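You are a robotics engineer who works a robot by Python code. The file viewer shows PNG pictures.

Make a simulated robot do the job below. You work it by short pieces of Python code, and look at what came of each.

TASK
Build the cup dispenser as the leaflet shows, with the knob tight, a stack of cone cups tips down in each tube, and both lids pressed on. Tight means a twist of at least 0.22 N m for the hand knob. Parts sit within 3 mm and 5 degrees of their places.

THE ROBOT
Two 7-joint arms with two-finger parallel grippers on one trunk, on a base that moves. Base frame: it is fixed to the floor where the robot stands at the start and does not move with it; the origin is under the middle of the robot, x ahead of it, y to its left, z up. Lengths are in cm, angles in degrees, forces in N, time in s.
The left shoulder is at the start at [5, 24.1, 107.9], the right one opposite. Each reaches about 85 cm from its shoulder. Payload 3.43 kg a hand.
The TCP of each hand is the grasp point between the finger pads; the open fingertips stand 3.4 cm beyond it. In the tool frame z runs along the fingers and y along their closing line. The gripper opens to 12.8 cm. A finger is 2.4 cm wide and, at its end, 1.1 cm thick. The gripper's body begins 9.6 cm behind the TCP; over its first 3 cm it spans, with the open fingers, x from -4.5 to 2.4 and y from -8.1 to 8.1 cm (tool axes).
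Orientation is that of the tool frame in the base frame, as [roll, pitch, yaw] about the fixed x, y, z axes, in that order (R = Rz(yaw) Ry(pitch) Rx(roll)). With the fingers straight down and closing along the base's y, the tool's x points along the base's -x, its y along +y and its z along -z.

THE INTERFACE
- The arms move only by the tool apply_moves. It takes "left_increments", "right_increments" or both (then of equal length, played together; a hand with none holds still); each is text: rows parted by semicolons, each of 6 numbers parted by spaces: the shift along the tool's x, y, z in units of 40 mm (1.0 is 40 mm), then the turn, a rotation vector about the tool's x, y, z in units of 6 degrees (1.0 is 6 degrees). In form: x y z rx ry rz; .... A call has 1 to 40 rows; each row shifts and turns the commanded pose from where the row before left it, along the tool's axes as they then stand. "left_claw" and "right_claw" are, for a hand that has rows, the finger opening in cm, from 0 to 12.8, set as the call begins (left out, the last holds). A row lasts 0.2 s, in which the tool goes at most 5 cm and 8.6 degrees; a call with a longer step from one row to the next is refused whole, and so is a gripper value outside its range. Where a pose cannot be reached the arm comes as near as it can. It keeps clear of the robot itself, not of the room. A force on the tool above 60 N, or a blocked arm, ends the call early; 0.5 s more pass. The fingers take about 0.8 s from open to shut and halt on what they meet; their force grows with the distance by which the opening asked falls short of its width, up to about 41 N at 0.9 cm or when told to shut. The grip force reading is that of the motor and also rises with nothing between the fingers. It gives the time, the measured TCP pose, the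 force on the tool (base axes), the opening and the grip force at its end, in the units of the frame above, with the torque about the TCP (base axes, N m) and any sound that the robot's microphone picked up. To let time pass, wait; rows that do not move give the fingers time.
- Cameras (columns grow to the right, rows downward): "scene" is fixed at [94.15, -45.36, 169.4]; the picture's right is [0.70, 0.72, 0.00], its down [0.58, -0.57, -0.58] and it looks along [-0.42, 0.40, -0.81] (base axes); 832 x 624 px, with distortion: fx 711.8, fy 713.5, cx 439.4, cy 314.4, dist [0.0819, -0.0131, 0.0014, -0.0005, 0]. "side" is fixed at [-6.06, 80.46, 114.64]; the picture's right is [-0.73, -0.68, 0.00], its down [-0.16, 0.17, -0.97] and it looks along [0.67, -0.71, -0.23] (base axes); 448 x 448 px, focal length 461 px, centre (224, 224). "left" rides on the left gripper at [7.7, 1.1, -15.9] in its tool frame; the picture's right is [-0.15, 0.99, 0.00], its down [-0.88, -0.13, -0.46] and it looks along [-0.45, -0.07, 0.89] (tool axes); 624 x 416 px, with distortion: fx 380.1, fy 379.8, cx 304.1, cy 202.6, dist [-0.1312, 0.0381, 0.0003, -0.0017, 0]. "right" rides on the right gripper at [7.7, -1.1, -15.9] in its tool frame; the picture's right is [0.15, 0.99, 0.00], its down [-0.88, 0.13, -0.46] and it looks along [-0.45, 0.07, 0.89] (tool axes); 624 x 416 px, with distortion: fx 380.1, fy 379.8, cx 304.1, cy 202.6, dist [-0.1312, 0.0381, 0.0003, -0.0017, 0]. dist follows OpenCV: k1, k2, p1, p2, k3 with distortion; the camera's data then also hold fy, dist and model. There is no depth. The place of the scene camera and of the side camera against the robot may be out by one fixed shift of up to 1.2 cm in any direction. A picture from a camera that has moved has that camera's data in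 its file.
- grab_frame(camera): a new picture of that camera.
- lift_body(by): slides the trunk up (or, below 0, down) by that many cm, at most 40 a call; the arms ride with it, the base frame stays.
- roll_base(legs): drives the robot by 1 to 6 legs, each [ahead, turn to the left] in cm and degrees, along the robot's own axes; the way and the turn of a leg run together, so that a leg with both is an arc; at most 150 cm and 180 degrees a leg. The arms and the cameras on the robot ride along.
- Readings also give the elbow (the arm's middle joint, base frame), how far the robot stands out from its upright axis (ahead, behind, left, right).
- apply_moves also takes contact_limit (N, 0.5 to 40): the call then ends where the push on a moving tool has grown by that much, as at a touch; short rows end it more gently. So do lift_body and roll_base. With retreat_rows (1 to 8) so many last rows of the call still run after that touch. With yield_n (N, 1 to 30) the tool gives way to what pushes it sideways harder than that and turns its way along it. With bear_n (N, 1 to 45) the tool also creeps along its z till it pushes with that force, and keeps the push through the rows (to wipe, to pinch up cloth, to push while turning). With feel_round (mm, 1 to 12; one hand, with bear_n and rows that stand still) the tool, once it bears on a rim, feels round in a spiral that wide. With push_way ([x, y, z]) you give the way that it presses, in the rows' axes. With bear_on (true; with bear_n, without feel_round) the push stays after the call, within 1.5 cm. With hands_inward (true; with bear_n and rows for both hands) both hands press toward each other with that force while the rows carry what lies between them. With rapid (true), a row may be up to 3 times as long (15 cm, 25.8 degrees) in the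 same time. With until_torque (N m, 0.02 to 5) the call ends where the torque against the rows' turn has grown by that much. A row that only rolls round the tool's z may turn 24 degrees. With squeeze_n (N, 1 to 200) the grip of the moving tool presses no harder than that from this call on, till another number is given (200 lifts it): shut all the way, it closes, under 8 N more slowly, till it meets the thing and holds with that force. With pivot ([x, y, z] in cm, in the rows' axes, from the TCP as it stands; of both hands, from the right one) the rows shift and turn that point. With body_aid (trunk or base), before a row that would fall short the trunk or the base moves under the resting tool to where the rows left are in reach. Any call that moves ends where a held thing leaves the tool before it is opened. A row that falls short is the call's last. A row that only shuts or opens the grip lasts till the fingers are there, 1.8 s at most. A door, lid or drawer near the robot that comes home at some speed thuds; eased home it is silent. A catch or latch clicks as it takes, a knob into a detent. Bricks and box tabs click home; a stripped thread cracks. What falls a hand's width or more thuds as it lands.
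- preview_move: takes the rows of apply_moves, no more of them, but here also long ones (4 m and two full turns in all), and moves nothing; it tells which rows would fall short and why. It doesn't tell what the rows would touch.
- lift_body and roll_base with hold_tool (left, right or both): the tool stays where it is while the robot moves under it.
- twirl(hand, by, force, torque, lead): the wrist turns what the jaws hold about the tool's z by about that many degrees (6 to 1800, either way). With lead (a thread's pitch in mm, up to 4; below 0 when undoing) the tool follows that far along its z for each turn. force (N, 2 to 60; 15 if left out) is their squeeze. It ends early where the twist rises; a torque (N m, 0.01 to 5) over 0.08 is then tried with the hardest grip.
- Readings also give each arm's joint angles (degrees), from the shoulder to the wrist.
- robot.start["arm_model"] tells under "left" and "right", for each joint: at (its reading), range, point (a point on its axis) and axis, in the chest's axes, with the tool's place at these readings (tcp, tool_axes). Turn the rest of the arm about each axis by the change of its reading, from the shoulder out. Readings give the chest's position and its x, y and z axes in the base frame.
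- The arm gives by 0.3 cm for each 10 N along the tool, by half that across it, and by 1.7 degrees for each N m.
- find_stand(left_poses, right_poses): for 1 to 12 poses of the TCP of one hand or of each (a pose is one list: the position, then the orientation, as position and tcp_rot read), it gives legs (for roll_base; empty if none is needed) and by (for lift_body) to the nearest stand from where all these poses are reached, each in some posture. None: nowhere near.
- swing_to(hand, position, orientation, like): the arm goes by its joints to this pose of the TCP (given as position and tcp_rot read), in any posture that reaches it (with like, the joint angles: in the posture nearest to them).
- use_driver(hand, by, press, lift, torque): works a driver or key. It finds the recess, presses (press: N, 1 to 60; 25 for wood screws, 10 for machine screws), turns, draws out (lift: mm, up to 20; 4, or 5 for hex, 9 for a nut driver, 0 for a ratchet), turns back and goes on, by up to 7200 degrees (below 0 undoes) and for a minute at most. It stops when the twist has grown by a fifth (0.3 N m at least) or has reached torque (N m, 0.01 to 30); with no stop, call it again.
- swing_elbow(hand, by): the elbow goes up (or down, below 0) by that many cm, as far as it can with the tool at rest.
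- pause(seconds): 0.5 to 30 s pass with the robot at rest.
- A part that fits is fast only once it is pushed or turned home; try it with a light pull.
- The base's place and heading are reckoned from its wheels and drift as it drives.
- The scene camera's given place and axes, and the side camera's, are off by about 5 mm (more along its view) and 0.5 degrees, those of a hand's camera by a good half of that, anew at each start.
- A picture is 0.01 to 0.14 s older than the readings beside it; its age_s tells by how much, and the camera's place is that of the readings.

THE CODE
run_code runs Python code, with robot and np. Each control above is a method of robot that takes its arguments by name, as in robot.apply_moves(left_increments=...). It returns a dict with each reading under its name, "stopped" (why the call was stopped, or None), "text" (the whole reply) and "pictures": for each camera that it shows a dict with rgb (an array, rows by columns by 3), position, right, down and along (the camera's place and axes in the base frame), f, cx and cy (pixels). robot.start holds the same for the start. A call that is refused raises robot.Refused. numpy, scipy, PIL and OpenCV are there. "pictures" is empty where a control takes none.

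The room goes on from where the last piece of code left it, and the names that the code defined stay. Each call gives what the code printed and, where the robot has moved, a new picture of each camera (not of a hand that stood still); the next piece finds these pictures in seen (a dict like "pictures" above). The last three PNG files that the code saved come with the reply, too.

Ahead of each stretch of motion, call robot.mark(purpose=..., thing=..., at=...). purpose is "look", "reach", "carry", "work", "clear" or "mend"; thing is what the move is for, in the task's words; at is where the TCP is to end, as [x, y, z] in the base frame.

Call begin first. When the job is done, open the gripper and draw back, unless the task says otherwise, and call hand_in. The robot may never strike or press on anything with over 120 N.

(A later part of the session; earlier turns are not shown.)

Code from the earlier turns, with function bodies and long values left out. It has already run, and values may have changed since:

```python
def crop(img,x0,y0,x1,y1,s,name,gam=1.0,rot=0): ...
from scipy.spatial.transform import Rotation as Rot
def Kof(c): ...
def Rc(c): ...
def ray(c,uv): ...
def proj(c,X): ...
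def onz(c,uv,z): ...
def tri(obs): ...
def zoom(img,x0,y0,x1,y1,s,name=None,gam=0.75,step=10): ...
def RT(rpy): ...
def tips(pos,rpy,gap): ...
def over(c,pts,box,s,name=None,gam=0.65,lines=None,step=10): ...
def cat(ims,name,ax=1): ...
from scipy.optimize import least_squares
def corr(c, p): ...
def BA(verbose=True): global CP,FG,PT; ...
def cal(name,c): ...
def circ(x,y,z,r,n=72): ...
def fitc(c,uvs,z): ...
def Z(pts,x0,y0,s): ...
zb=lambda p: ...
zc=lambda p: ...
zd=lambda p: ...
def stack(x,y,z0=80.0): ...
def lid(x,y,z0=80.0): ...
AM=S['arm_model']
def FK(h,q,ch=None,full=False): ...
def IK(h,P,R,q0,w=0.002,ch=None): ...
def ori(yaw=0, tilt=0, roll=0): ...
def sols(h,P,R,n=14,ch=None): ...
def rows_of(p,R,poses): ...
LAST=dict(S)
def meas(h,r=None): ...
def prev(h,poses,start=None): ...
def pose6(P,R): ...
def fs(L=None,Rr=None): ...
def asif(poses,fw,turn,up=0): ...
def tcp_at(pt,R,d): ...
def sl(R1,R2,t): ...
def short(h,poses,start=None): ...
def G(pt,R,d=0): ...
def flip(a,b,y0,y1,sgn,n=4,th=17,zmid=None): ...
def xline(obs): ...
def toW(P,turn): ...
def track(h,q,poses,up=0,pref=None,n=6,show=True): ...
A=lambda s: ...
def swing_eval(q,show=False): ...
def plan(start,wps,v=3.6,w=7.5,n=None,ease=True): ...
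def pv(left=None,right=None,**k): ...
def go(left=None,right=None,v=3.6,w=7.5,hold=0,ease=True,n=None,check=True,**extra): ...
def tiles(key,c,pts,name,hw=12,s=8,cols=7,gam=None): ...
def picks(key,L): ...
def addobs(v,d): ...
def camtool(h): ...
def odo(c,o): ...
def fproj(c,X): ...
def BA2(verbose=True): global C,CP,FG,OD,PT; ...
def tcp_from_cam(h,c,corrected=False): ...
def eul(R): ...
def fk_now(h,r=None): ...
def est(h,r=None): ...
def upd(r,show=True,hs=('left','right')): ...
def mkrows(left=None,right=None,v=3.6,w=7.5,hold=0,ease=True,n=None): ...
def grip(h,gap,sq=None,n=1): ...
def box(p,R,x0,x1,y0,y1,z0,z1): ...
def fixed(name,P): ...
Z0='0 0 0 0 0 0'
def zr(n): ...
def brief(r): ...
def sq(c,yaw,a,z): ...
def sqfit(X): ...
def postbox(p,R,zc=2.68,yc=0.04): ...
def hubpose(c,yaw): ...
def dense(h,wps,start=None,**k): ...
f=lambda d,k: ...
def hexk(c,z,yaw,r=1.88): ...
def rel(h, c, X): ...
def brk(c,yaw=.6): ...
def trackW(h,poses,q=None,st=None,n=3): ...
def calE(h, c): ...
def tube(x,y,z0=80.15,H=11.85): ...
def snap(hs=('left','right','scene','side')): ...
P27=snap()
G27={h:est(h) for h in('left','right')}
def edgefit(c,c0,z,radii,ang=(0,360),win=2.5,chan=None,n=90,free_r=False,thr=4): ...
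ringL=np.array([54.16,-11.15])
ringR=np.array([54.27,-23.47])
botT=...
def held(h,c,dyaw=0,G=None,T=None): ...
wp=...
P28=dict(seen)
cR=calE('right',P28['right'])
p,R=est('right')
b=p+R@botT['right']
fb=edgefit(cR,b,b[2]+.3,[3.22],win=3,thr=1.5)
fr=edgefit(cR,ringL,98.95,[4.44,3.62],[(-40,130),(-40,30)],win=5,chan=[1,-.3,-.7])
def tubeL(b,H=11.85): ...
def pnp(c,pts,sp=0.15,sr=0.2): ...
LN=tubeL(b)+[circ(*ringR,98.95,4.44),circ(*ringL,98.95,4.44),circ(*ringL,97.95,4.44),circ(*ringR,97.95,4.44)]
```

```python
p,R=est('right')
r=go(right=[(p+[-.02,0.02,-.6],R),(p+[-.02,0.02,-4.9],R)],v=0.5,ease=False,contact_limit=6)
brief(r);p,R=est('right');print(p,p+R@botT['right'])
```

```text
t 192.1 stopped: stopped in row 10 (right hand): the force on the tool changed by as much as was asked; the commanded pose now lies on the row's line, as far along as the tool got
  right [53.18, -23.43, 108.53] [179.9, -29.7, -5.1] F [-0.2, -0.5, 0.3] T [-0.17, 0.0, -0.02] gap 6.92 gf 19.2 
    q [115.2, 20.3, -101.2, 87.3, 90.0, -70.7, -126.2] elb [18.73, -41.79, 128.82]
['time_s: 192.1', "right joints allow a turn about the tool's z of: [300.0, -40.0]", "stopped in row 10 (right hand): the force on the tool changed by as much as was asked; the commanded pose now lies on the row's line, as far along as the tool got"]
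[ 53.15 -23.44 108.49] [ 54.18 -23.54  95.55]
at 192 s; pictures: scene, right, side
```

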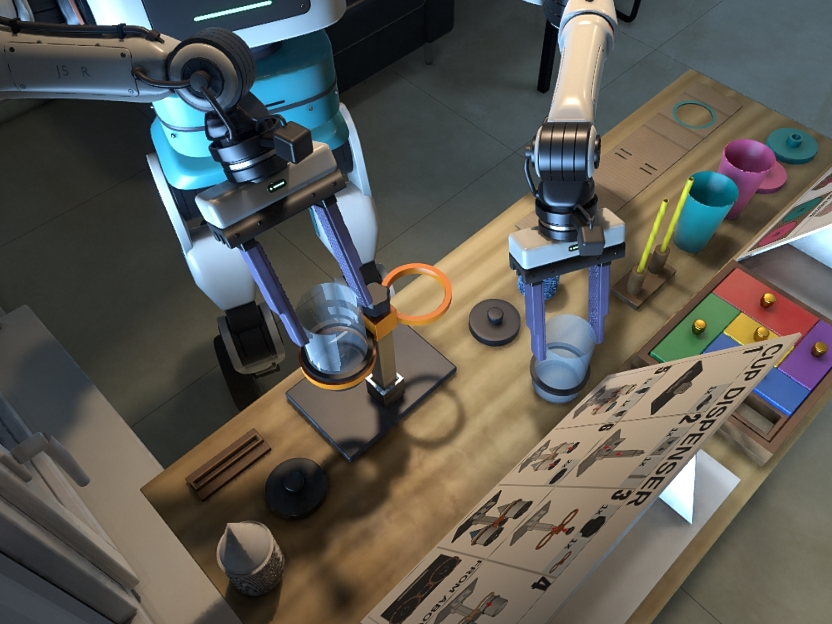

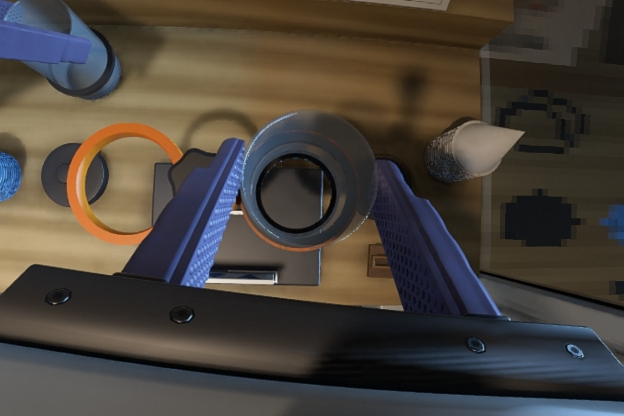

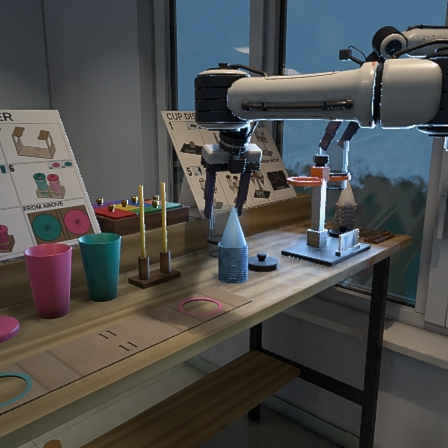

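```python
P29=dict(seen)
def boxpts(x0,x1,y0,y1,z0,z1,s=1.0):
    g=[np.linspace(a,b,max(2,int(np.ceil(abs(b-a)/s))+1)) for a,b in((x0,x1),(y0,y1),(z0,z1))]
    M=np.stack(np.meshgrid(*g,indexing='ij'),-1);m=np.ones(M.shape[:3],bool);m[1:-1,1:-1,1:-1]=False;return M[m]
def cylpts(r0,r1,z0,z1,n=20,s=1.2):
    t=np.linspace(0,2*np.pi,n,endpoint=False);k=max(2,int(abs(z1-z0)/s)+1)
    return np.concatenate([np.c_[r*np.cos(t),r*np.sin(t),np.full(n,z)] for r,z in zip(np.linspace(r0,r1,k),np.linspace(z0,z1,k))])
def handpts(h,gap):
    cy=1.1 if h=='left' else -1.1;g=gap/2
    return {'fing':np.concatenate([boxpts(-1.2,1.2,s*g,s*(g+1.1),0,3.4,.6) for s in(1,-1)]+[boxpts(-1.2,1.2,s*g,s*(g+1.95),-9.6,0,.8) for s in(1,-1)]),
     'body':np.concatenate([boxpts(-2.5,2.5,-8.1,8.1,-15,-9.6),boxpts(-4.5,0,-2.8,2.8,-14,-9.6),cylpts(4.2,4.2,-19,-15)]),
     'cam':boxpts(5,10.3,cy-2.4,cy+2.4,-20,-14.5),'wrist':cylpts(6,6,-28,-19)}
OB={'table':('b',42.3,75,-48.4,74,76,80.15),'shelf':('b',74.3,110,-48,74,76,89.5),'window':('b',-30,110,-70,-58,0,200),'handle':('b',34.5,38,-58,-51.5,78,94),
 'plate':('b',44.2,58.3,-27.5,-7.4,80,81.2),'card':('b',44.7,46.2,-22.5,-12.4,80,86.5),'holder':('b',45.2,49.5,-44.2,-33.2,80,80.8),'holderrail':('b',46.6,48.15,-43.7,-33.6,80,81.85),
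 'post':('b',52.3,56.1,-19.3,-15.4,80,104.2),'ringR':('c',*ringR,4.45,97.9,99.5),'ringL':('c',*ringL,4.45,97.9,99.5),'tubeR':('c',*ringR,3.5,95.5,107.4),'tubeL':('c',*ringL,3.5,95.5,107.4),
 'lidR':('c',56.22,-34.4,3.87,80,81.6),'lidRk':('c',56.22,-34.4,1.15,80,83.05),'lidL':('c',56.21,2.4,3.87,80,81.6),'lidLk':('c',56.21,2.4,1.15,80,83.05),
 'white':('s',60.76,-43.53),'blue':('s',55.68,12.8),'straw1':('c',66.66,22,.5,80,100.3),'straw2':('c',66.6,27.6,.5,80,100.3),'sstand':('b',64.3,69.4,19.6,29.8,80,85.5),'teal':('c',66.5,37.2,3.85,80,91.5),'pink':('c',66.7,47.3,3.8,80,91.5),'leaflet':('l',)}
def sdist(o,X):
    if o[0]=='b':
        q=np.maximum(np.array(o[1::2])-X,X-np.array(o[2::2]));return np.linalg.norm(np.maximum(q,0),axis=1)+np.minimum(q.max(1),0)
    if o[0]=='l':
        n=np.array([-.863,0,.505]);d=(X-[74.3,0,89.4])@n;return np.maximum(d,np.maximum(X[:,2]-116.5,X[:,1]-3.5))
    r=np.hypot(X[:,0]-o[1],X[:,1]-o[2])
    if o[0]=='s':
        rr=np.where(X[:,2]<87.4,3.12,np.clip((95.6-X[:,2])/8.2,0,1)*2.9);q=np.c_[r-rr,X[:,2]-95.6]
    else:q=np.c_[r-o[3],np.maximum(o[4]-X[:,2],X[:,2]-o[5])]
    return np.linalg.norm(np.maximum(q,0),axis=1)+np.minimum(q.max(1),0)
def clear(h,poses,gap,extra=None,skip=(),lim=2.0):
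    H=handpts(h,gap)
    if extra is not None:H['held']=extra
    res={}
    for i,(p,R) in enumerate(poses):
        for k,pts in H.items():
            X=pts@R.T+p
            for n,o in OB.items():
                if n in skip:continue
                d=sdist(o,X).min()
                if d<lim and d<res.get((k,n),(9,))[0]:res[(k,n)]=(round(float(d),2),i)
    print('   close:',sorted([(v,k) for k,v in res.items()]))
TH=22.5;AOV=1.0
def stackpts(R,tcp,base):
    X=np.concatenate([cylpts(3.1,3.1,0,7.2),cylpts(2.85,0.05,7.2,15.4)])+base;return (X-tcp)@R
wB=np.array([60.76,-43.53,80.15]);RwG=ori(-22,90-TH,180);gW=tcp_at(wB+[0,0,1.8],RwG,3.4-AOV);print(gW)
pr,Rr=est('right')
c1=(pr+[-.3,-.3,3.8],Rr)
reachW=[((55,-33,111.5),ori(-14,38,180)),((58.3,-41.5,103),ori(-24,52,180)),(gW+[0,0,12],ori(-23,65,180)),(gW,RwG)]
PL=plan((pr,Rr),[c1]+reachW);clear('right',PL[2:],8.4,skip=('tubeL',));print(short('right',PL,est('right')));qg=trackW('right',PL)
def Wf(pt,yaw,t): 
    R=ori(yaw,90-TH+2*TH*t,180+180*t);return (tcp_at(pt,R,3.4-AOV),R)
flipW=[Wf((60.76,-43.2,91),-22,0),Wf((59.5,-38,107),-18,.17),Wf((57,-29,119),-10,.55),Wf((55,-18,123),-3,.9),Wf((*ringL,122.3),0,1),Wf((*ringL,109.6),0,1)]
PL2=plan((gW,RwG),flipW);clear('right',PL2,6.2,stackpts(RwG,gW,wB),skip=('white',));trackW('right',PL2,qg)
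```

```text
[ 58.7  -42.7   82.87]
   close: [((0.31, 12), ('fing', 'table')), ((0.35, 12), ('fing', 'lidRk')), ((0.53, 12), ('body', 'holderrail')), ((0.61, 12), ('fing', 'lidR')), ((0.94, 1), ('fing', 'tubeR')), ((1.07, 10), ('fing', 'white')), ((1.58, 12), ('body', 'holder'))]
every row is in reach
   0 q [ 116.   20. -100.   87.   91.  -72. -127.] elb [ 19. -42. 129.] wr [ 41. -22. 130.] err 0.0
   3 q [ 117.   27. -102.   87.   86.  -70. -126.] elb [ 16. -45. 129.] wr [ 41. -28. 131.] err 0.0
   6 q [ 112.   32. -109.   88.   67.  -60. -113.] elb [ 15. -47. 126.] wr [ 42. -33. 123.] err 0.0
   9 q [  96.   36. -113.   93.   24.  -54.  -85.] elb [ 15. -49. 118.] wr [ 39. -34. 108.] err 0.0
   12 q [  80.   33. -114.   84.    0.  -51.  -70.] elb [ 16. -48. 111.] wr [ 39. -34.  96.] err 0.0
   14 q [  75.   30. -114.   79.   -5.  -50.  -65.] elb [ 17. -47. 108.] wr [ 38. -35.  92.] err 0.0
   elbow y range -49.1 -41.8
   close: [((-3.45, 31), ('held', 'tubeL')), ((-0.77, 33), ('held', 'ringL')), ((0.18, 33), ('fing', 'tubeL')), ((1.16, 33), ('held', 'post')), ((1.27, 0), ('held', 'table')), ((1.58, 0), ('fing', 'table')), ((1.62, 6), ('body', 'tubeR')), ((1.79, 0), ('fing', 'lidRk')), ((1.8, 0), ('body', 'holderrail')), ((1.86, 0), ('fing', 'lidR'))]
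   0 q [  77.   31. -114.   81.   -3.  -50.  -67.] elb [ 16. -47. 109.] wr [ 38. -35.  93.] err 0.0
   3 q [  88.   36. -113.   92.    9.  -54.  -76.] elb [ 15. -49. 115.] wr [ 38. -34. 103.] err 0.0
   6 q [  93.   39. -104.  103.   13.  -60.  -67.] elb [ 14. -50. 117.] wr [ 37. -32. 111.] err 0.0
   9 q [ 93.  40. -94. 109.  14. -65. -51.] elb [ 13. -50. 117.] wr [ 35. -29. 116.] err 0.0
   12 q [ 89.  40. -85. 113.  12. -67. -34.] elb [ 14. -50. 116.] wr [ 33. -28. 118.] err 0.0
   15 q [ 83.  38. -78. 116.   6. -69. -16.] elb [ 14. -50. 114.] wr [ 32. -26. 119.] err 0.0
   18 q [ 76.  34. -72. 118.  -6. -70.   3.] elb [ 16. -48. 110.] wr [ 31. -24. 117.] err 0.0
   21 q [ 69.  29. -66. 119. -16. -68.  21.] elb [ 16. -46. 107.] wr [ 31. -22. 116.] err 0.0
   24 q [ 61.  23. -61. 119. -23. -65.  37.] elb [ 17. -43. 103.] wr [ 31. -19. 116.] err 0.0
   27 q [ 54.  12. -60. 117. -33. -63.  53.] elb [ 19. -38.  99.] wr [ 30. -14. 114.] err 0.0
   30 q [ 44.   8. -64. 112. -51. -56.  71.] elb [ 16. -35.  94.] wr [ 30. -11. 107.] err 0.0
   33 q [ 37.  11. -69. 106. -65. -54.  85.] elb [ 13. -35.  92.] wr [ 30. -11. 100.] err 0.0
   elbow y range -50.4 -34.3
at 192 s; pictures: scene, side
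```

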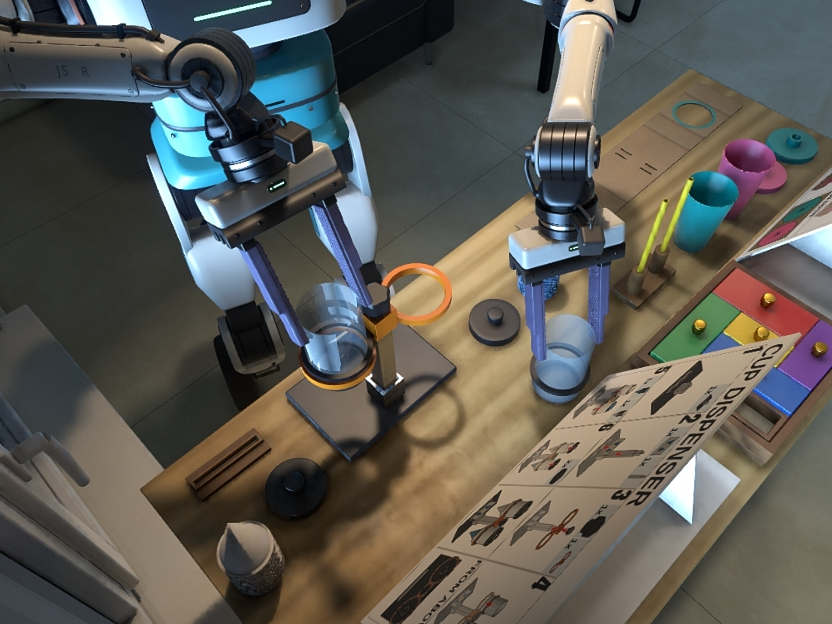

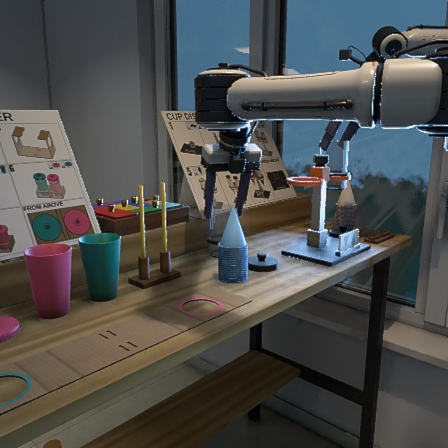

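```python
RwG=ori(-17,90-TH,180);gW=tcp_at(wB+[0,0,1.8],RwG,3.4-AOV)
reachW=[((55,-33,112),ori(-14,38,180)),((58.3,-41.8,103.5),ori(-22,52,180)),(gW+[0,0,12],ori(-19,65,180)),(gW+[0,0,4],RwG)]
flipW=[Wf((60.76,-43.4,92),-17,0),Wf((59.8,-39.5,108),-18,.15),Wf((57,-29,119.5),-10,.55),Wf((55,-18,123),-3,.9),Wf((*ringL,122.3),0,1),Wf((*ringL,109.6),0,1)]
t=short('right',[c1]+reachW+[(gW,RwG)]+flipW,est('right'));print(t)
PL=plan(c1,reachW+[(gW,RwG)]);clear('right',PL,8.4,skip=('tubeL',))
robot.mark(purpose='clear',thing='right tube',at=list(c1[0]))
dr=Rr.T@np.array([-.3,-.3,3.8])/4
r=upd(robot.apply_moves(right_increments='; '.join([Z0,Z0,Z0,f(dr,.35),f(dr,.65)]),right_claw=8.4),True,['right'])
robot.mark(purpose='reach',thing='white stack of cone cups',at=list(gW))
r=go(right=reachW)
```

```text
every row is in reach
   close: [((0.31, 14), ('fing', 'table')), ((0.35, 14), ('fing', 'lidRk')), ((0.47, 14), ('fing', 'lidR')), ((0.53, 14), ('body', 'holderrail')), ((1.08, 12), ('fing', 'white')), ((1.28, 2), ('fing', 'tubeR')), ((1.58, 14), ('body', 'holder'))]
t 194.0 stopped: None
  right [52.75, -23.55, 112.36] [-180.0, -29.7, -5.1] F [0.7, -0.4, 0.9] T [-0.01, -0.04, 0.01] gap 8.45 gf 0.0 
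    q [117.8, 20.4, -98.2, 85.2, 92.9, -74.8, -128.8] elb [18.02, -41.95, 129.82]
t 197.3 stopped: None
  right [58.97, -43.03, 86.9] [-179.8, -67.5, -17.5] F [0.4, 0.5, 0.4] T [0.0, 0.02, 0.0] gap 8.45 gf 0.1 
    q [78.4, 35.7, -111.0, 84.0, -3.3, -44.5, -71.7] elb [14.77, -48.39, 110.33]
at 197 s; pictures: scene, right, side
```

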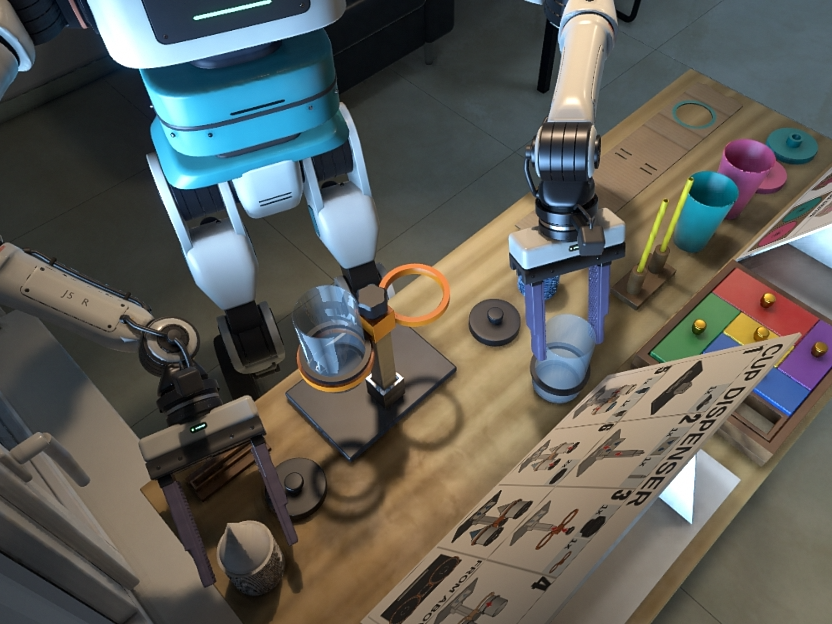

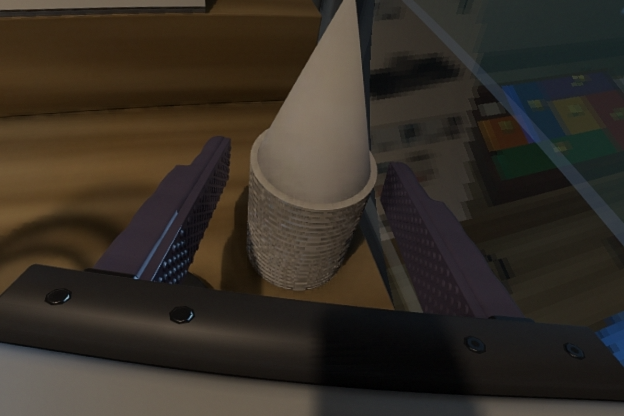

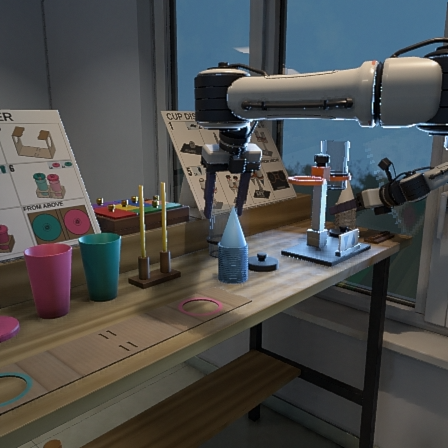

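```python
P30=dict(seen);S30=dict(LAST)
cs=fixed('scene',P30)
f_=edgefit(cs,ringL,98.9,[4.44,3.62],[(30,170),(-110,20)],win=4,chan=[1,-.3,-.7]);print(f_)
LN=[circ(*f_[:2],98.9,4.44),circ(*f_[:2],98.9,3.62),np.array([PT[k] for k in('pA','pB','pC','pD','pA')]),np.array([PT[k] for k in('sA','sB','sC','sD','sA')])]
over(cs,None,(280,255,465,465),5,'a.png',0.7,LN)
cat([zoom(P27['side']['rgb'],280,135,355,255,8,None,0.7),zoom(P30['side']['rgb'],280,135,355,255,8,None,0.7)],'b.png')
```

```text
[ 54.07 -11.38   0.     0.04 177.  ]
at 197 s; pictures: a.png, b.png
```

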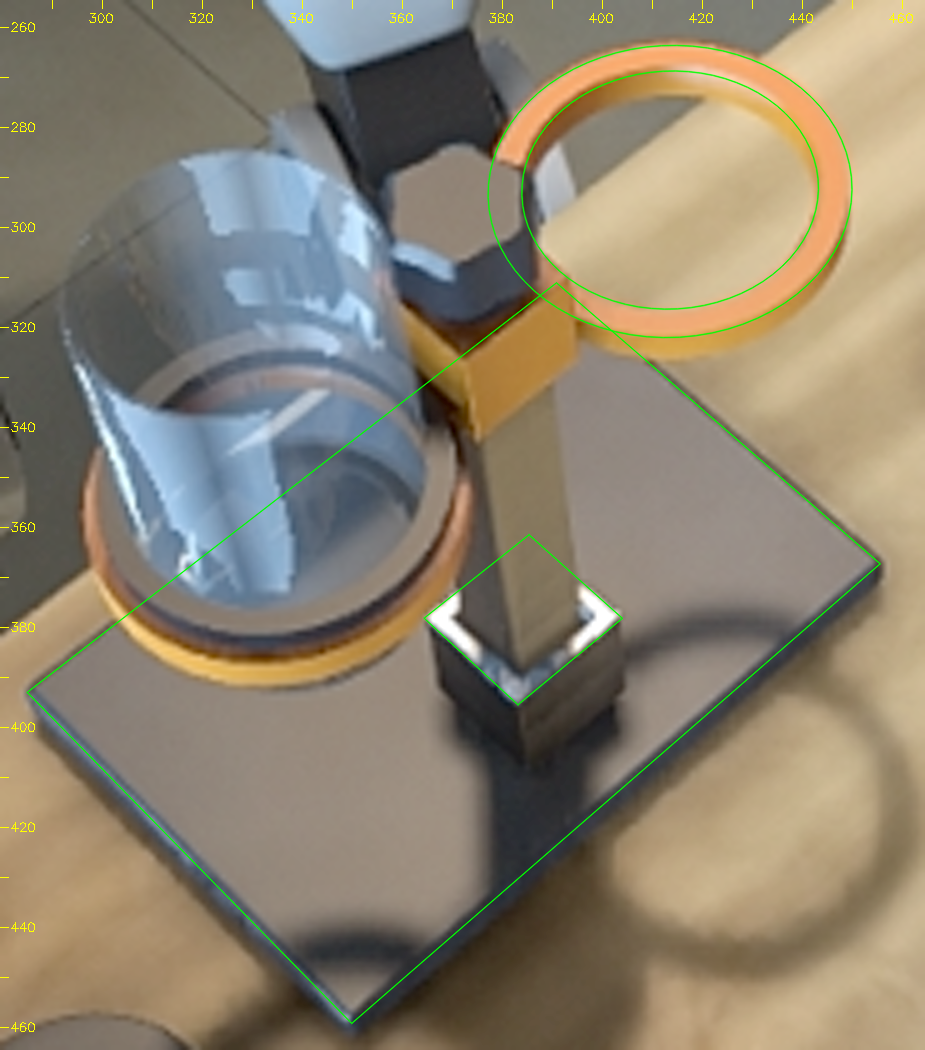

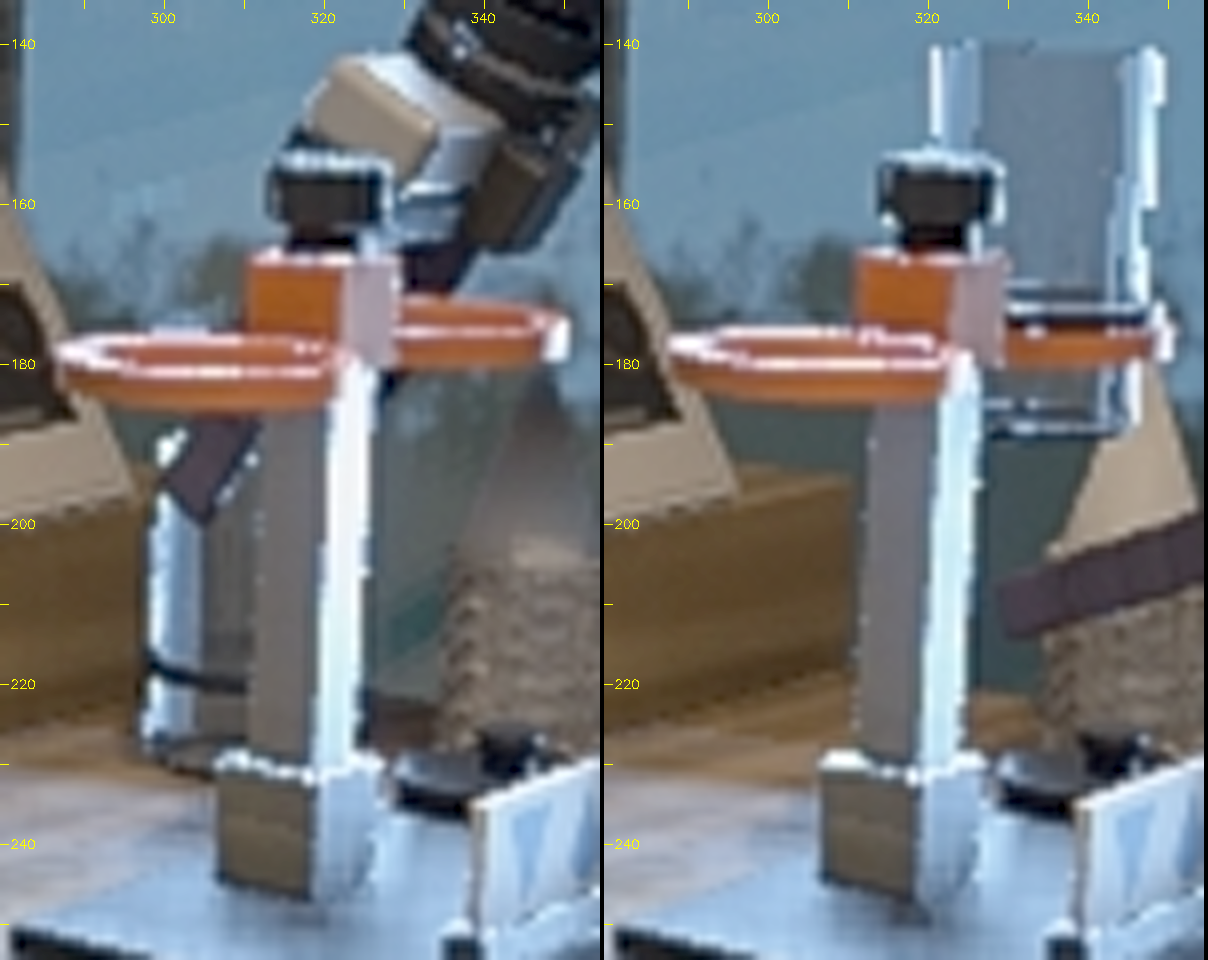

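```python
ringL2=np.array([54.14,-11.44]);OB['tubeR']=('c',54.25,-23.85,3.55,95.4,107.4)
wp=[held('left',(68.6,1.2,86)),held('left',(65,-2,98.5),0),held('left',(58.5,-8,102),0),held('left',(*ringL2,100.8),0),held('left',(*ringL2,99.8),0)]
tubepts=(np.concatenate([cylpts(3.47,3.47,0,11.85),cylpts(4.1,4.1,3.4,3.9)])+[69.04,1.53,80.15]-G27['left'][0])@G27['left'][1]
clear('left',plan(est('left'),wp+[held('left',(*ringL2,95.55),0)],v=3),7,tubepts,skip=('tubeL','table'))
robot.mark(purpose='carry',thing='left tube',at=list(held('left',(*ringL2,95.55),0)[0]))
r=go(left=wp,v=3)
P31=snap(('left','scene','side'));S31=dict(LAST)
cL=calE('left',P31['left']);p,R=est('left');b=p+R@botT['left'];print('bottom by pose',b)
fb=edgefit(cL,b,b[2]+.3,[3.22],win=3,thr=1.5);print('bottom in hand cam',fb)
tiles('L31',cL,{k:PT[k] for k in('pA','pB','pC','pD','lidL','lidR','btip','rA','rB','rD','rC')},'a.png')
LN=tubeL(b)+[circ(*ringL2,99.03,3.62),circ(*ringL2,99.03,4.44)]
cat([over(fixed('scene',P31),None,(365,195,460,335),7,None,0.6,LN),over(cL,None,(215,95,385,265),5,None,0.6,LN)],'b.png')
```

```text
close: [((-2.5, 0), ('held', 'leaflet')), ((-0.63, 13), ('held', 'ringL')), ((-0.14, 15), ('held', 'post')), ((0.87, 15), ('fing', 'post')), ((1.15, 0), ('held', 'shelf'))]
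t 200.6 stopped: None
  left [53.33, -11.33, 112.68] [179.8, -20.2, -24.9] F [-0.8, 0.5, -1.1] T [-0.01, 0.03, 0.0] gap 6.9 gf 20.0 
    q [109.4, 22.2, -82.9, 85.3, -90.4, 95.3, 58.5] elb [42.52, 20.5, 126.26]
bottom by pose [ 54.02 -11.59  99.86]
bottom in hand cam [ 53.99 -11.58   0.     0.01  65.  ]
at 201 s; pictures: scene, left, side, a.png, b.png
```

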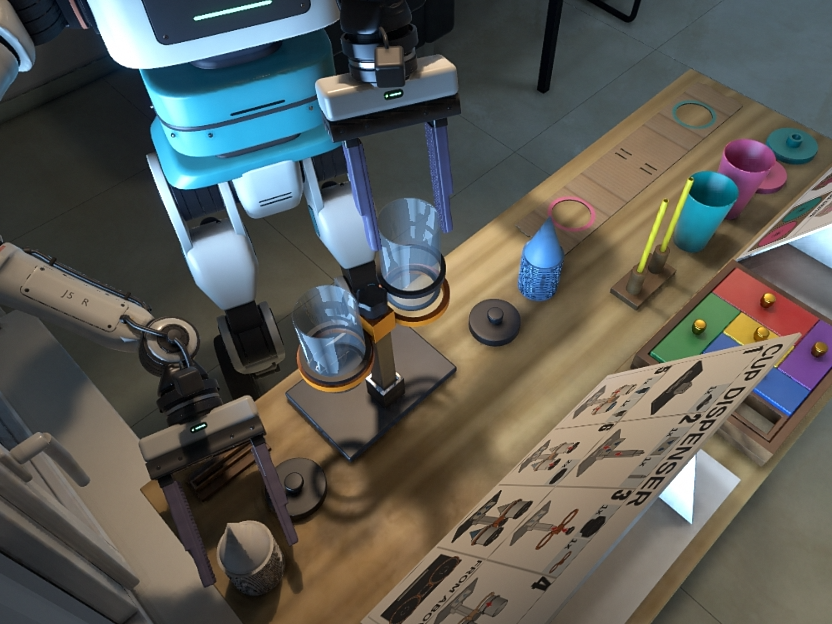

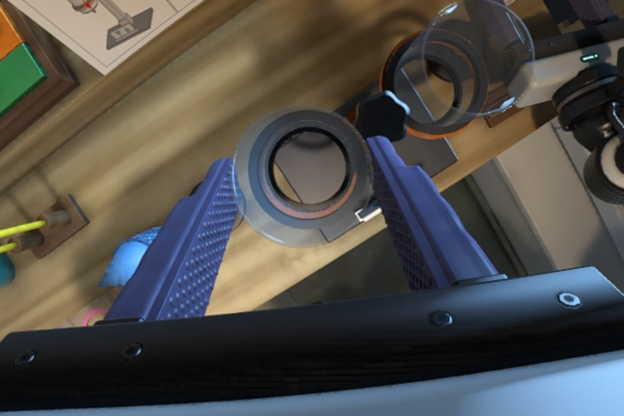

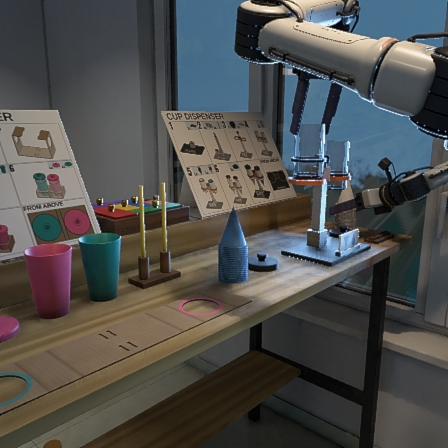

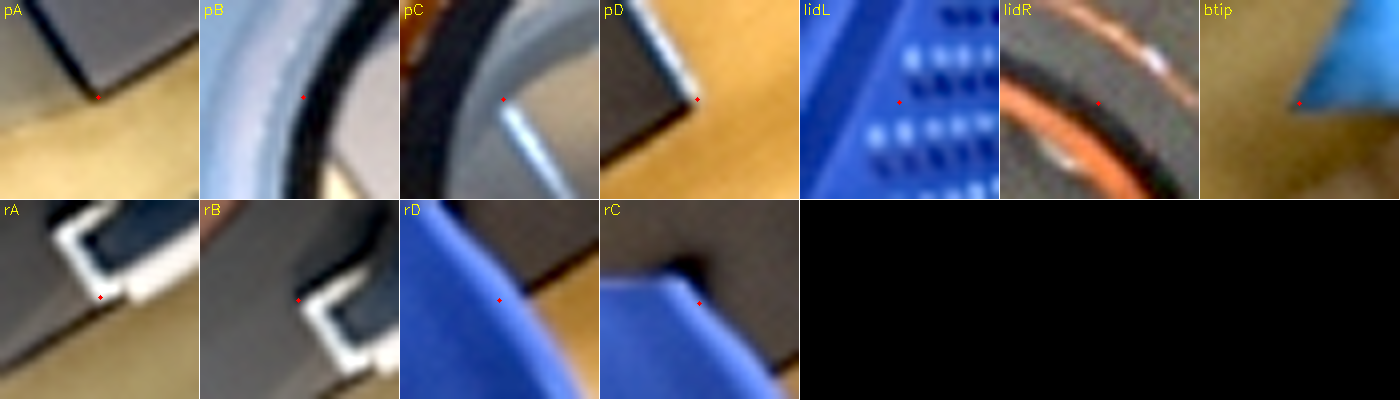

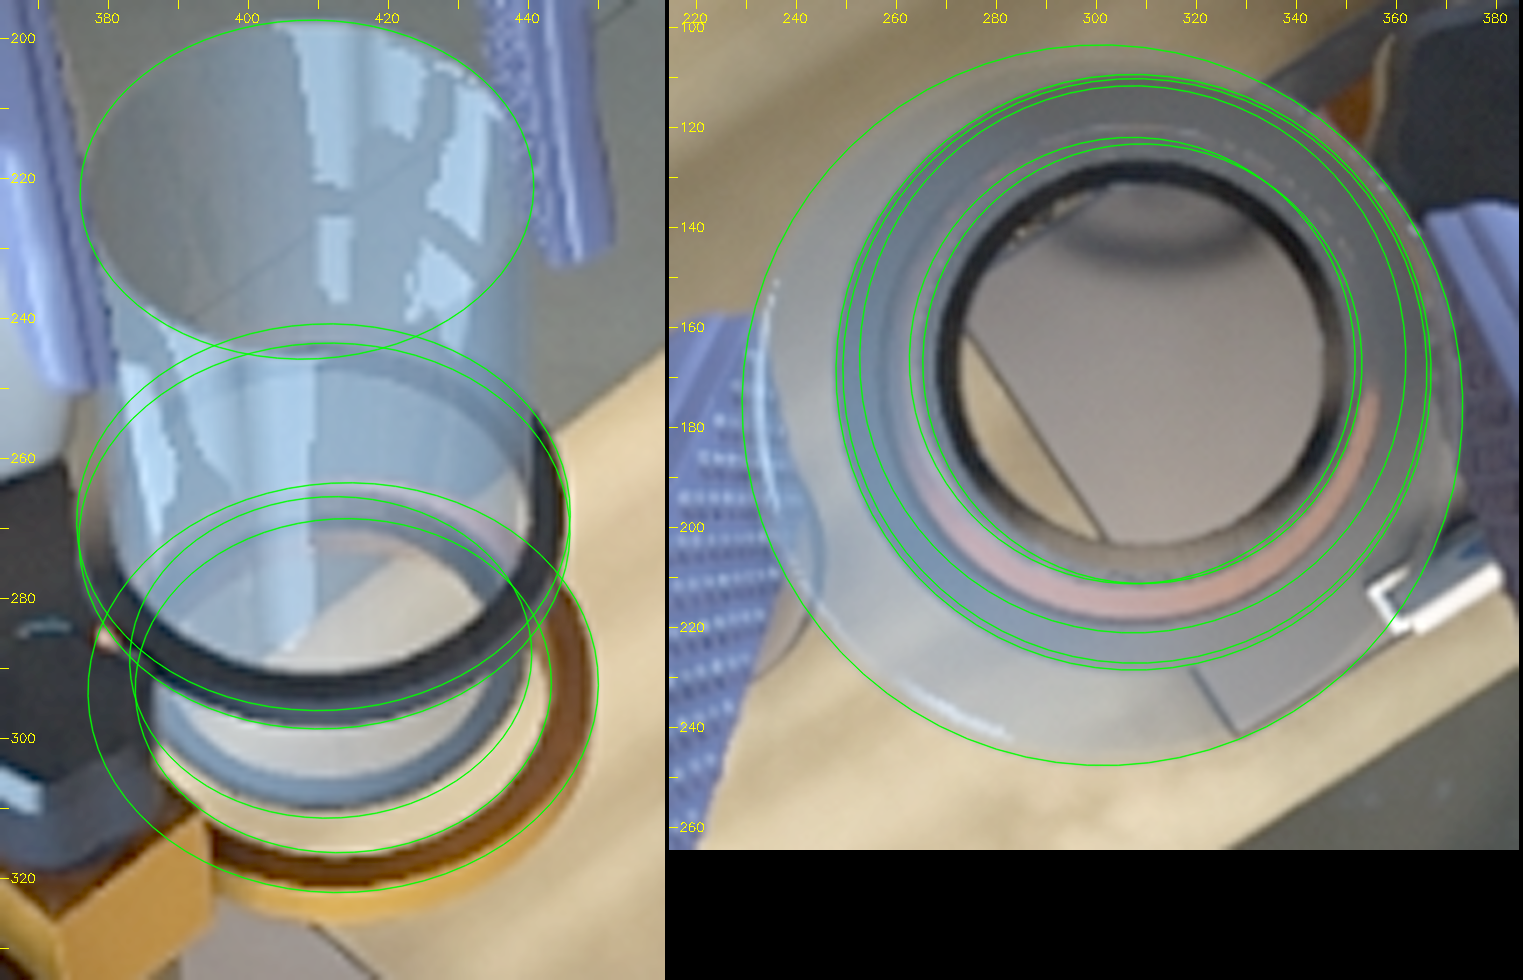

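```python
_sd=sdist
def sdist(o,X):
    if o[0]=='l':
        n=np.array([-.863,0,.505]);d=(X-[74.3,0,89.4])@n;return np.max([d,X[:,2]-116.5,X[:,1]-3.5,89-X[:,2]],0)
    return _sd(o,X)
p,R=est('left')
r=go(left=[(p+[.11,.13,-.5],R),(p+[.11,.13,-5.0],R)],v=0.5,ease=False,contact_limit=6)
brief(r);p,R=est('left');print(p,p+R@botT['left'])
```

```text
t 203.5 stopped: stopped in row 11 (left hand): the force on the tool changed by as much as was asked; the commanded pose now lies on the row's line, as far along as the tool got
  left [53.41, -10.98, 108.34] [179.9, -20.2, -25.0] F [0.2, 0.4, 1.0] T [0.06, 0.02, -0.01] gap 6.9 gf 20.2 
    q [105.4, 24.4, -84.8, 90.1, -93.6, 91.7, 60.7] elb [42.98, 21.8, 124.13]
['time_s: 203.5', "left joints allow a turn about the tool's z of: [230.0, -110.0]", "stopped in row 11 (left hand): the force on the tool changed by as much as was asked; the commanded pose now lies on the row's line, as far along as the tool got"]
[ 53.42 -10.96 108.44] [ 54.15 -11.34  95.56]
at 204 s; pictures: scene, left, side
```

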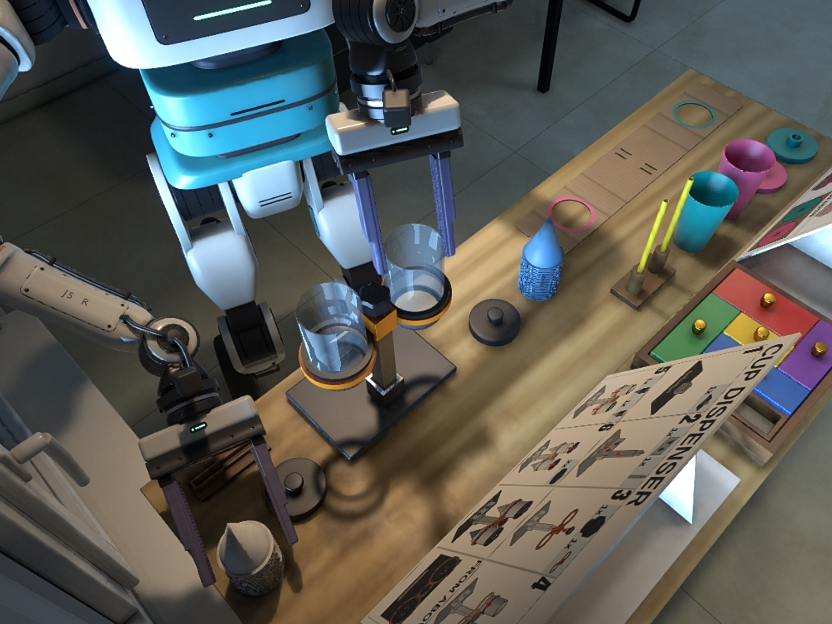

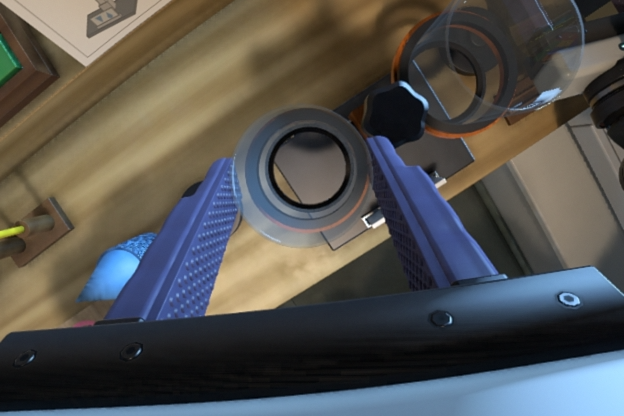

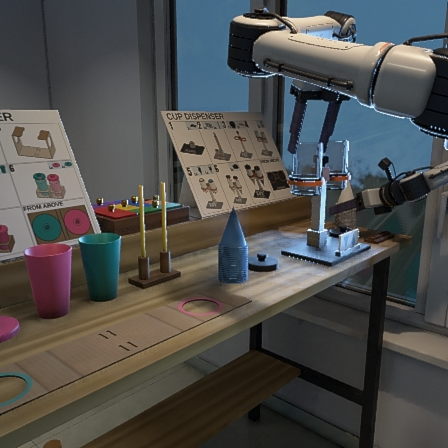

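```python
P32=dict(seen)
OB['tubeR']=('c',*ringR,3.52,95.5,107.4)
pl,Rl=est('left');c1=(pl+[0,.4,3.8],Rl)
bB=np.array([55.68,12.8,80.15]);TB=19.0
def Bf(pt,yaw,t,sgn,pitch=None): 
    R=ori(yaw,90-TB+2*TB*(t if pitch is None else pitch),180+sgn*180*t);return (tcp_at(pt,R,3.4-AOV),R)
def planB(y0,sgn,y1=-25):
    RG=ori(y0,90-TB,180);g=tcp_at(bB+[0,0,1.75],RG,3.4-AOV)
    reach=[((55,0,112),ori(-35+.2*(y0+35),28,180)),((55.2,11,104),ori(y0+8,48,180)),(g+[0,0,12],ori(y0,66,180)),(g,RG)]
    fl=[Bf((55.7,12.8,93),y0,0,sgn),Bf((56.5,9,109),y0+.15*(y1-y0),.17,sgn),Bf((57,-3,120),y0+.5*(y1-y0),.55,sgn),Bf((55.5,-16,123),y0+.85*(y1-y0),.9,sgn),Bf((*ringR,122.3),y1,1,sgn),Bf((*ringR,109.4),y1,1,sgn)]
    return RG,g,reach,fl
for y0 in(-45,-60,-75):
    for sgn in(1,-1):
        RG,g,reach,fl=planB(y0,sgn);print(y0,sgn,short('left',[c1]+reach+fl,est('left')))
```

```text
-45 1 left: row 5, 6, 8, 9, 10, 11 (row 5: joint 3, 5 at its end ; short by 10.2 cm and 4.0 degrees; another posture of the arm reaches the last pose)
-45 -1 left: row 5, 6, 8, 9, 10, 11 (row 5: joint 3, 5 at its end ; short by 10.2 cm and 4.0 degrees; another posture of the arm reaches the last pose)
-60 1 left: row 9, 10, 11 (row 9: joint 2, 7 at its end ; short by 7.6 cm and 37.0 degrees; another posture of the arm reaches the last pose)
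-60 -1 every row is in reach
-75 1 left: row 9, 10, 11 (row 9: joint 5 at its end ; short by 8.5 cm and 42.0 degrees; another posture of the arm reaches the last pose)
-75 -1 every row is in reach
at 204 s; pictures: scene, side
```

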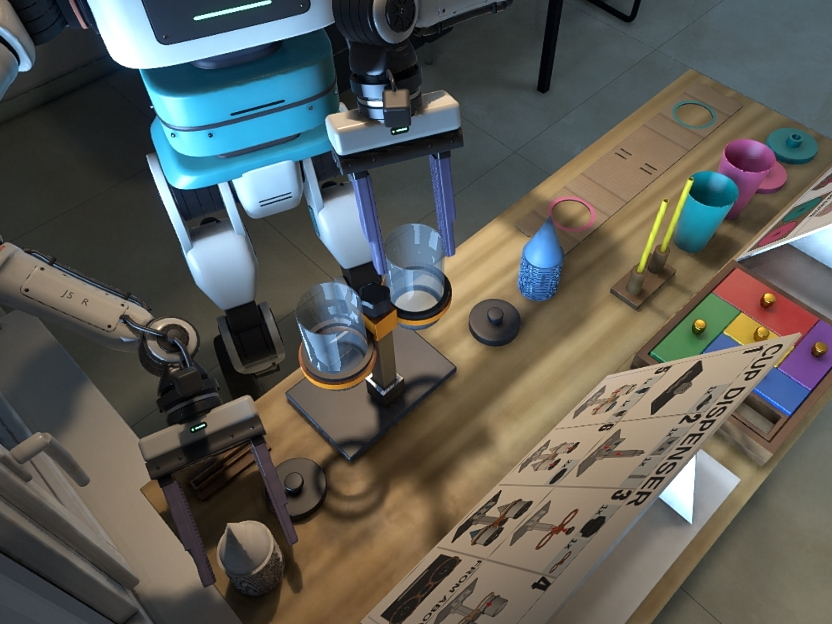

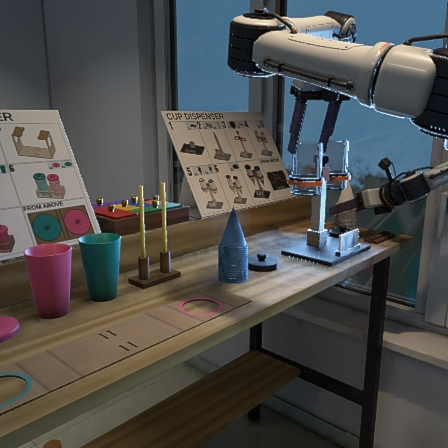

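```python
RbG,gB,_,flB=planB(-72,-1)
hov=((55,12.5,110.5),ori(-72,70,180))
reachB=[((54.5,-2,113),ori(-50,35,180)),hov]
print(short('left',[c1]+reachB+[(gB+[0,0,4],RbG),(gB,RbG)]+flB,est('left')))
PL=plan(c1,reachB+[(gB+[0,0,10],RbG),(gB,RbG)]);clear('left',PL,8.4);qb=trackW('left',PL)
PL2=plan((gB,RbG),flB);clear('left',PL2,6.2,stackpts(RbG,gB,bB),skip=('blue',));trackW('left',PL2,qb)
```

```text
left: row 9, 10, 11 (row 9: joint 1, 2 at its end ; short by 1.4 cm and 7.0 degrees; another posture of the arm reaches the last pose)
   close: [((0.29, 19), ('fing', 'table')), ((1.08, 17), ('fing', 'blue')), ((1.37, 0), ('fing', 'tubeL')), ((1.4, 19), ('body', 'table'))]
   0 q [109.  26. -83.  89. -91.  94.  56.] elb [ 42.  23. 126.] wr [ 46.  -6. 134.] err 0.0
   3 q [106.  43. -78. 104. -92.  85.  38.] elb [ 41.  32. 123.] wr [ 46.   4. 133.] err 0.0
   6 q [ 97.  69. -73. 117. -86.  64.  13.] elb [ 34.  43. 118.] wr [ 46.  18. 129.] err 0.0
   9 q [ 86.  91. -76. 115. -51.  41. -38.] elb [ 25.  50. 117.] wr [ 47.  30. 122.] err 0.0
   12 q [ 82.  96. -92. 110. -22.  38. -81.] elb [ 23.  50. 116.] wr [ 48.  35. 111.] err 0.0
   15 q [  74.   90. -104.  102.    0.   35. -113.] elb [ 25.  49. 115.] wr [ 48.  36. 101.] err 0.0
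   18 q [  62.   79. -106.   91.   19.   39. -137.] elb [ 29.  47. 112.] wr [48. 36. 92.] err 0.0
   19 q [  60.   78. -106.   89.   21.   40. -139.] elb [ 30.  47. 112.] wr [48. 36. 90.] err 0.0
   elbow y range 22.6 50.5
   close: [((-3.47, 32), ('held', 'tubeR')), ((-0.58, 34), ('held', 'ringR')), ((0.13, 34), ('fing', 'tubeR')), ((1.09, 34), ('held', 'post')), ((1.26, 0), ('held', 'table')), ((1.55, 0), ('fing', 'table'))]
   0 q [  62.   79. -106.   91.   19.   39. -136.] elb [ 29.  47. 112.] wr [48. 36. 92.] err 0.0
   3 q [  72.   90. -101.  103.   -1.   35. -112.] elb [ 25.  49. 115.] wr [ 48.  36. 101.] err 0.0
   6 q [ 76.  96. -88. 112. -15.  31. -73.] elb [ 23.  50. 117.] wr [ 47.  34. 110.] err 0.0
   9 q [ 74.  96. -78. 120. -22.  22. -37.] elb [ 22.  51. 117.] wr [ 45.  31. 115.] err 0.0
   12 q [ 67.  94. -66. 126. -35.   9.   1.] elb [ 24.  50. 117.] wr [ 44.  28. 117.] err 0.0
   15 q [  53.   87.  -48.  131. -147.   12.  133.] elb [ 27.  49. 115.] wr [ 42.  23. 118.] err 0.0
   18 q [  49.   70.  -38.  134. -154.   33.  155.] elb [ 32.  45. 110.] wr [ 40.  17. 119.] err 0.0
   21 q [  44.   48.  -31.  135. -163.   50.  167.] elb [ 36.  36. 102.] wr [ 38.  11. 119.] err 0.0
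   24 q [  25.  -22.   -0.  132. -163.   62.  114.] elb [22.  5. 91.] wr [ 38.   7. 117.] err 1.9
   27 q [  19.  -22.   -8.  124. -163.   40.  131.] elb [19.  6. 90.] wr [ 38.   2. 113.] err 5.8
   30 q [  13.  -22.  -18.  108. -163.   10.  141.] elb [17.  7. 89.] wr [ 38.  -7. 105.] err 9.0
   33 q [  9. -22. -32. 102. -82. -23.  56.] elb [14.  7. 89.] wr [ 32. -13. 102.] err 0.0
   34 q [  9. -20. -33. 101. -85. -25.  62.] elb [15.  8. 88.] wr [ 32. -13. 101.] err 0.0
   elbow y range 5.3 50.6
at 204 s; pictures: scene, side
```

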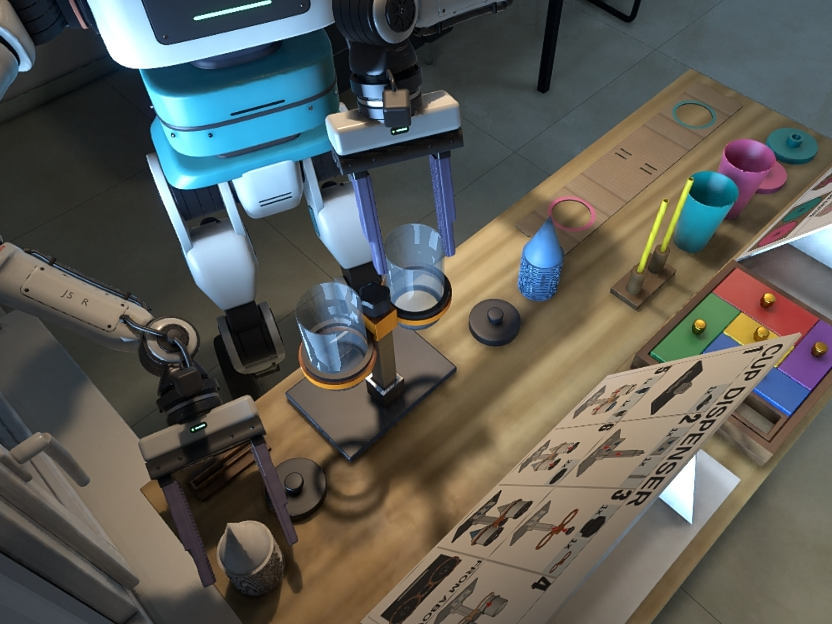

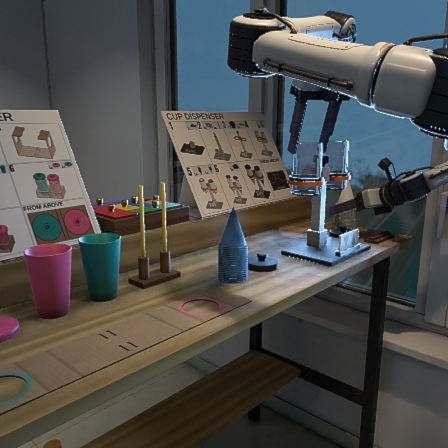

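```python
def quiet_track(h,poses,q):
    A_=np.array(LAST['chest axes']).T;c0=np.array(LAST['chest position']);rg=np.array(AM[h]['range']);Q=[];E=[]
    for P,R in poses:
        Pp=A_.T@(np.array(P)-c0);Rr=A_.T@R;q0=q.copy()
        def r_(x):
            pp,Rx=FK(h,x,np.zeros(3));m=np.maximum(0,25-np.minimum(x-rg[:,0],rg[:,1]-x))
            return np.r_[(pp-Pp)*5,Rot.from_matrix(Rx@Rr.T).as_rotvec()*150,0.01*(x-q0),0.004*m]
        s=least_squares(r_,np.clip(q0,rg[:,0]+1.1,rg[:,1]-1.1),bounds=(rg[:,0]+1,rg[:,1]-1),max_nfev=30);q=s.x;Q.append(q);E.append(np.linalg.norm(s.fun[:6])/5)
    Q=np.array(Q);return Q,max(E),np.minimum(Q-rg[:,0],rg[:,1]-Q).min(0)
def flipB(y0,y1,k):
    if k==0: return [Bf((55.7,12.8,93),y0,0.02,-1,0.05),Bf((56.5,11,109),y0,.25,-1,.7),Bf((58,0,121),y0+.3*(y1-y0),.6,-1,1.1),Bf((56,-15,123.5),y0+.8*(y1-y0),.92,-1,1.05),Bf((*ringR,122.3),y1,1,-1),Bf((*ringR,109.4),y1,1,-1)]
    if k==1: return [Bf((55.7,12.8,93),y0,0.02,-1,0.05),Bf((57,8,110),y0+3,.25,-1,.6),Bf((58,-4,121.5),y0+.25*(y1-y0),.65,-1,1.0),Bf((56,-17,123.5),y0+.75*(y1-y0),.95,-1,1.0),Bf((*ringR,122.3),y1,1,-1),Bf((*ringR,109.4),y1,1,-1)]
ql=np.array(LAST['left_joint angles'])
for y0 in(-60,-72):
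    RG=ori(y0,90-TB,180);g=tcp_at(bB+[0,0,1.75],RG,3.4-AOV)
    rch=[((55,-2,113),ori(-48,33,180)),((56,10,110),ori(y0-3,62,180)),(g+[0,0,14],ori(y0-3,68,180)),(g,RG)]
    Q,e,m=quiet_track('left',plan(c1,rch),ql);print(y0,'grasp',Q[-1].round(0),'err %.1f'%e,'j2max',Q[:,1].max().round(0),'j6min',abs(Q[:,5]).min().round(0))
    for k in(0,1):
        fl=flipB(y0,-28,k);Q2,e,m=quiet_track('left',plan((g,RG),fl),Q[-1])
        print('  ',k,Q2[-1].round(0),'err %.1f'%e,'margin',m.round(0),'j6min',abs(Q2[:,5]).min().round(0),'j2max',Q2[:,1].max().round(0),short('left',[c1]+rch+fl,est('left')))
```

```text
-60 grasp [  71.   80. -122.  100.   52.   31. -165.] err 0.0 j2max 98.0 j6min 20.0
   0 [ 68.  14. -96. 102. 137.  85. -82.] err 0.0 margin [80. 37. 25. 14. 10. 30. 10.] j6min 20.0 j2max 98.0 every row is in reach
   1 [ 70.  14. -98. 102. 138.  86. -81.] err 0.0 margin [77. 37. 25. 16.  7. 29. 10.] j6min 19.0 j2max 98.0 every row is in reach
-72 grasp [  51.   78.  -94.   89.   16.   39. -136.] err 0.0 j2max 93.0 j6min 37.0
   0 [ 60.  14. -87. 102. 131.  79. -88.] err 0.0 margin [95. 36. 53. 16. 12. 35. 38.] j6min 28.0 j2max 92.0 every row is in reach
   1 [ 62.  14. -90. 102. 133.  81. -86.] err 0.0 margin [91. 37. 53. 18.  8. 33. 38.] j6min 19.0 j2max 93.0 every row is in reach
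at 204 s; pictures: scene, side
```

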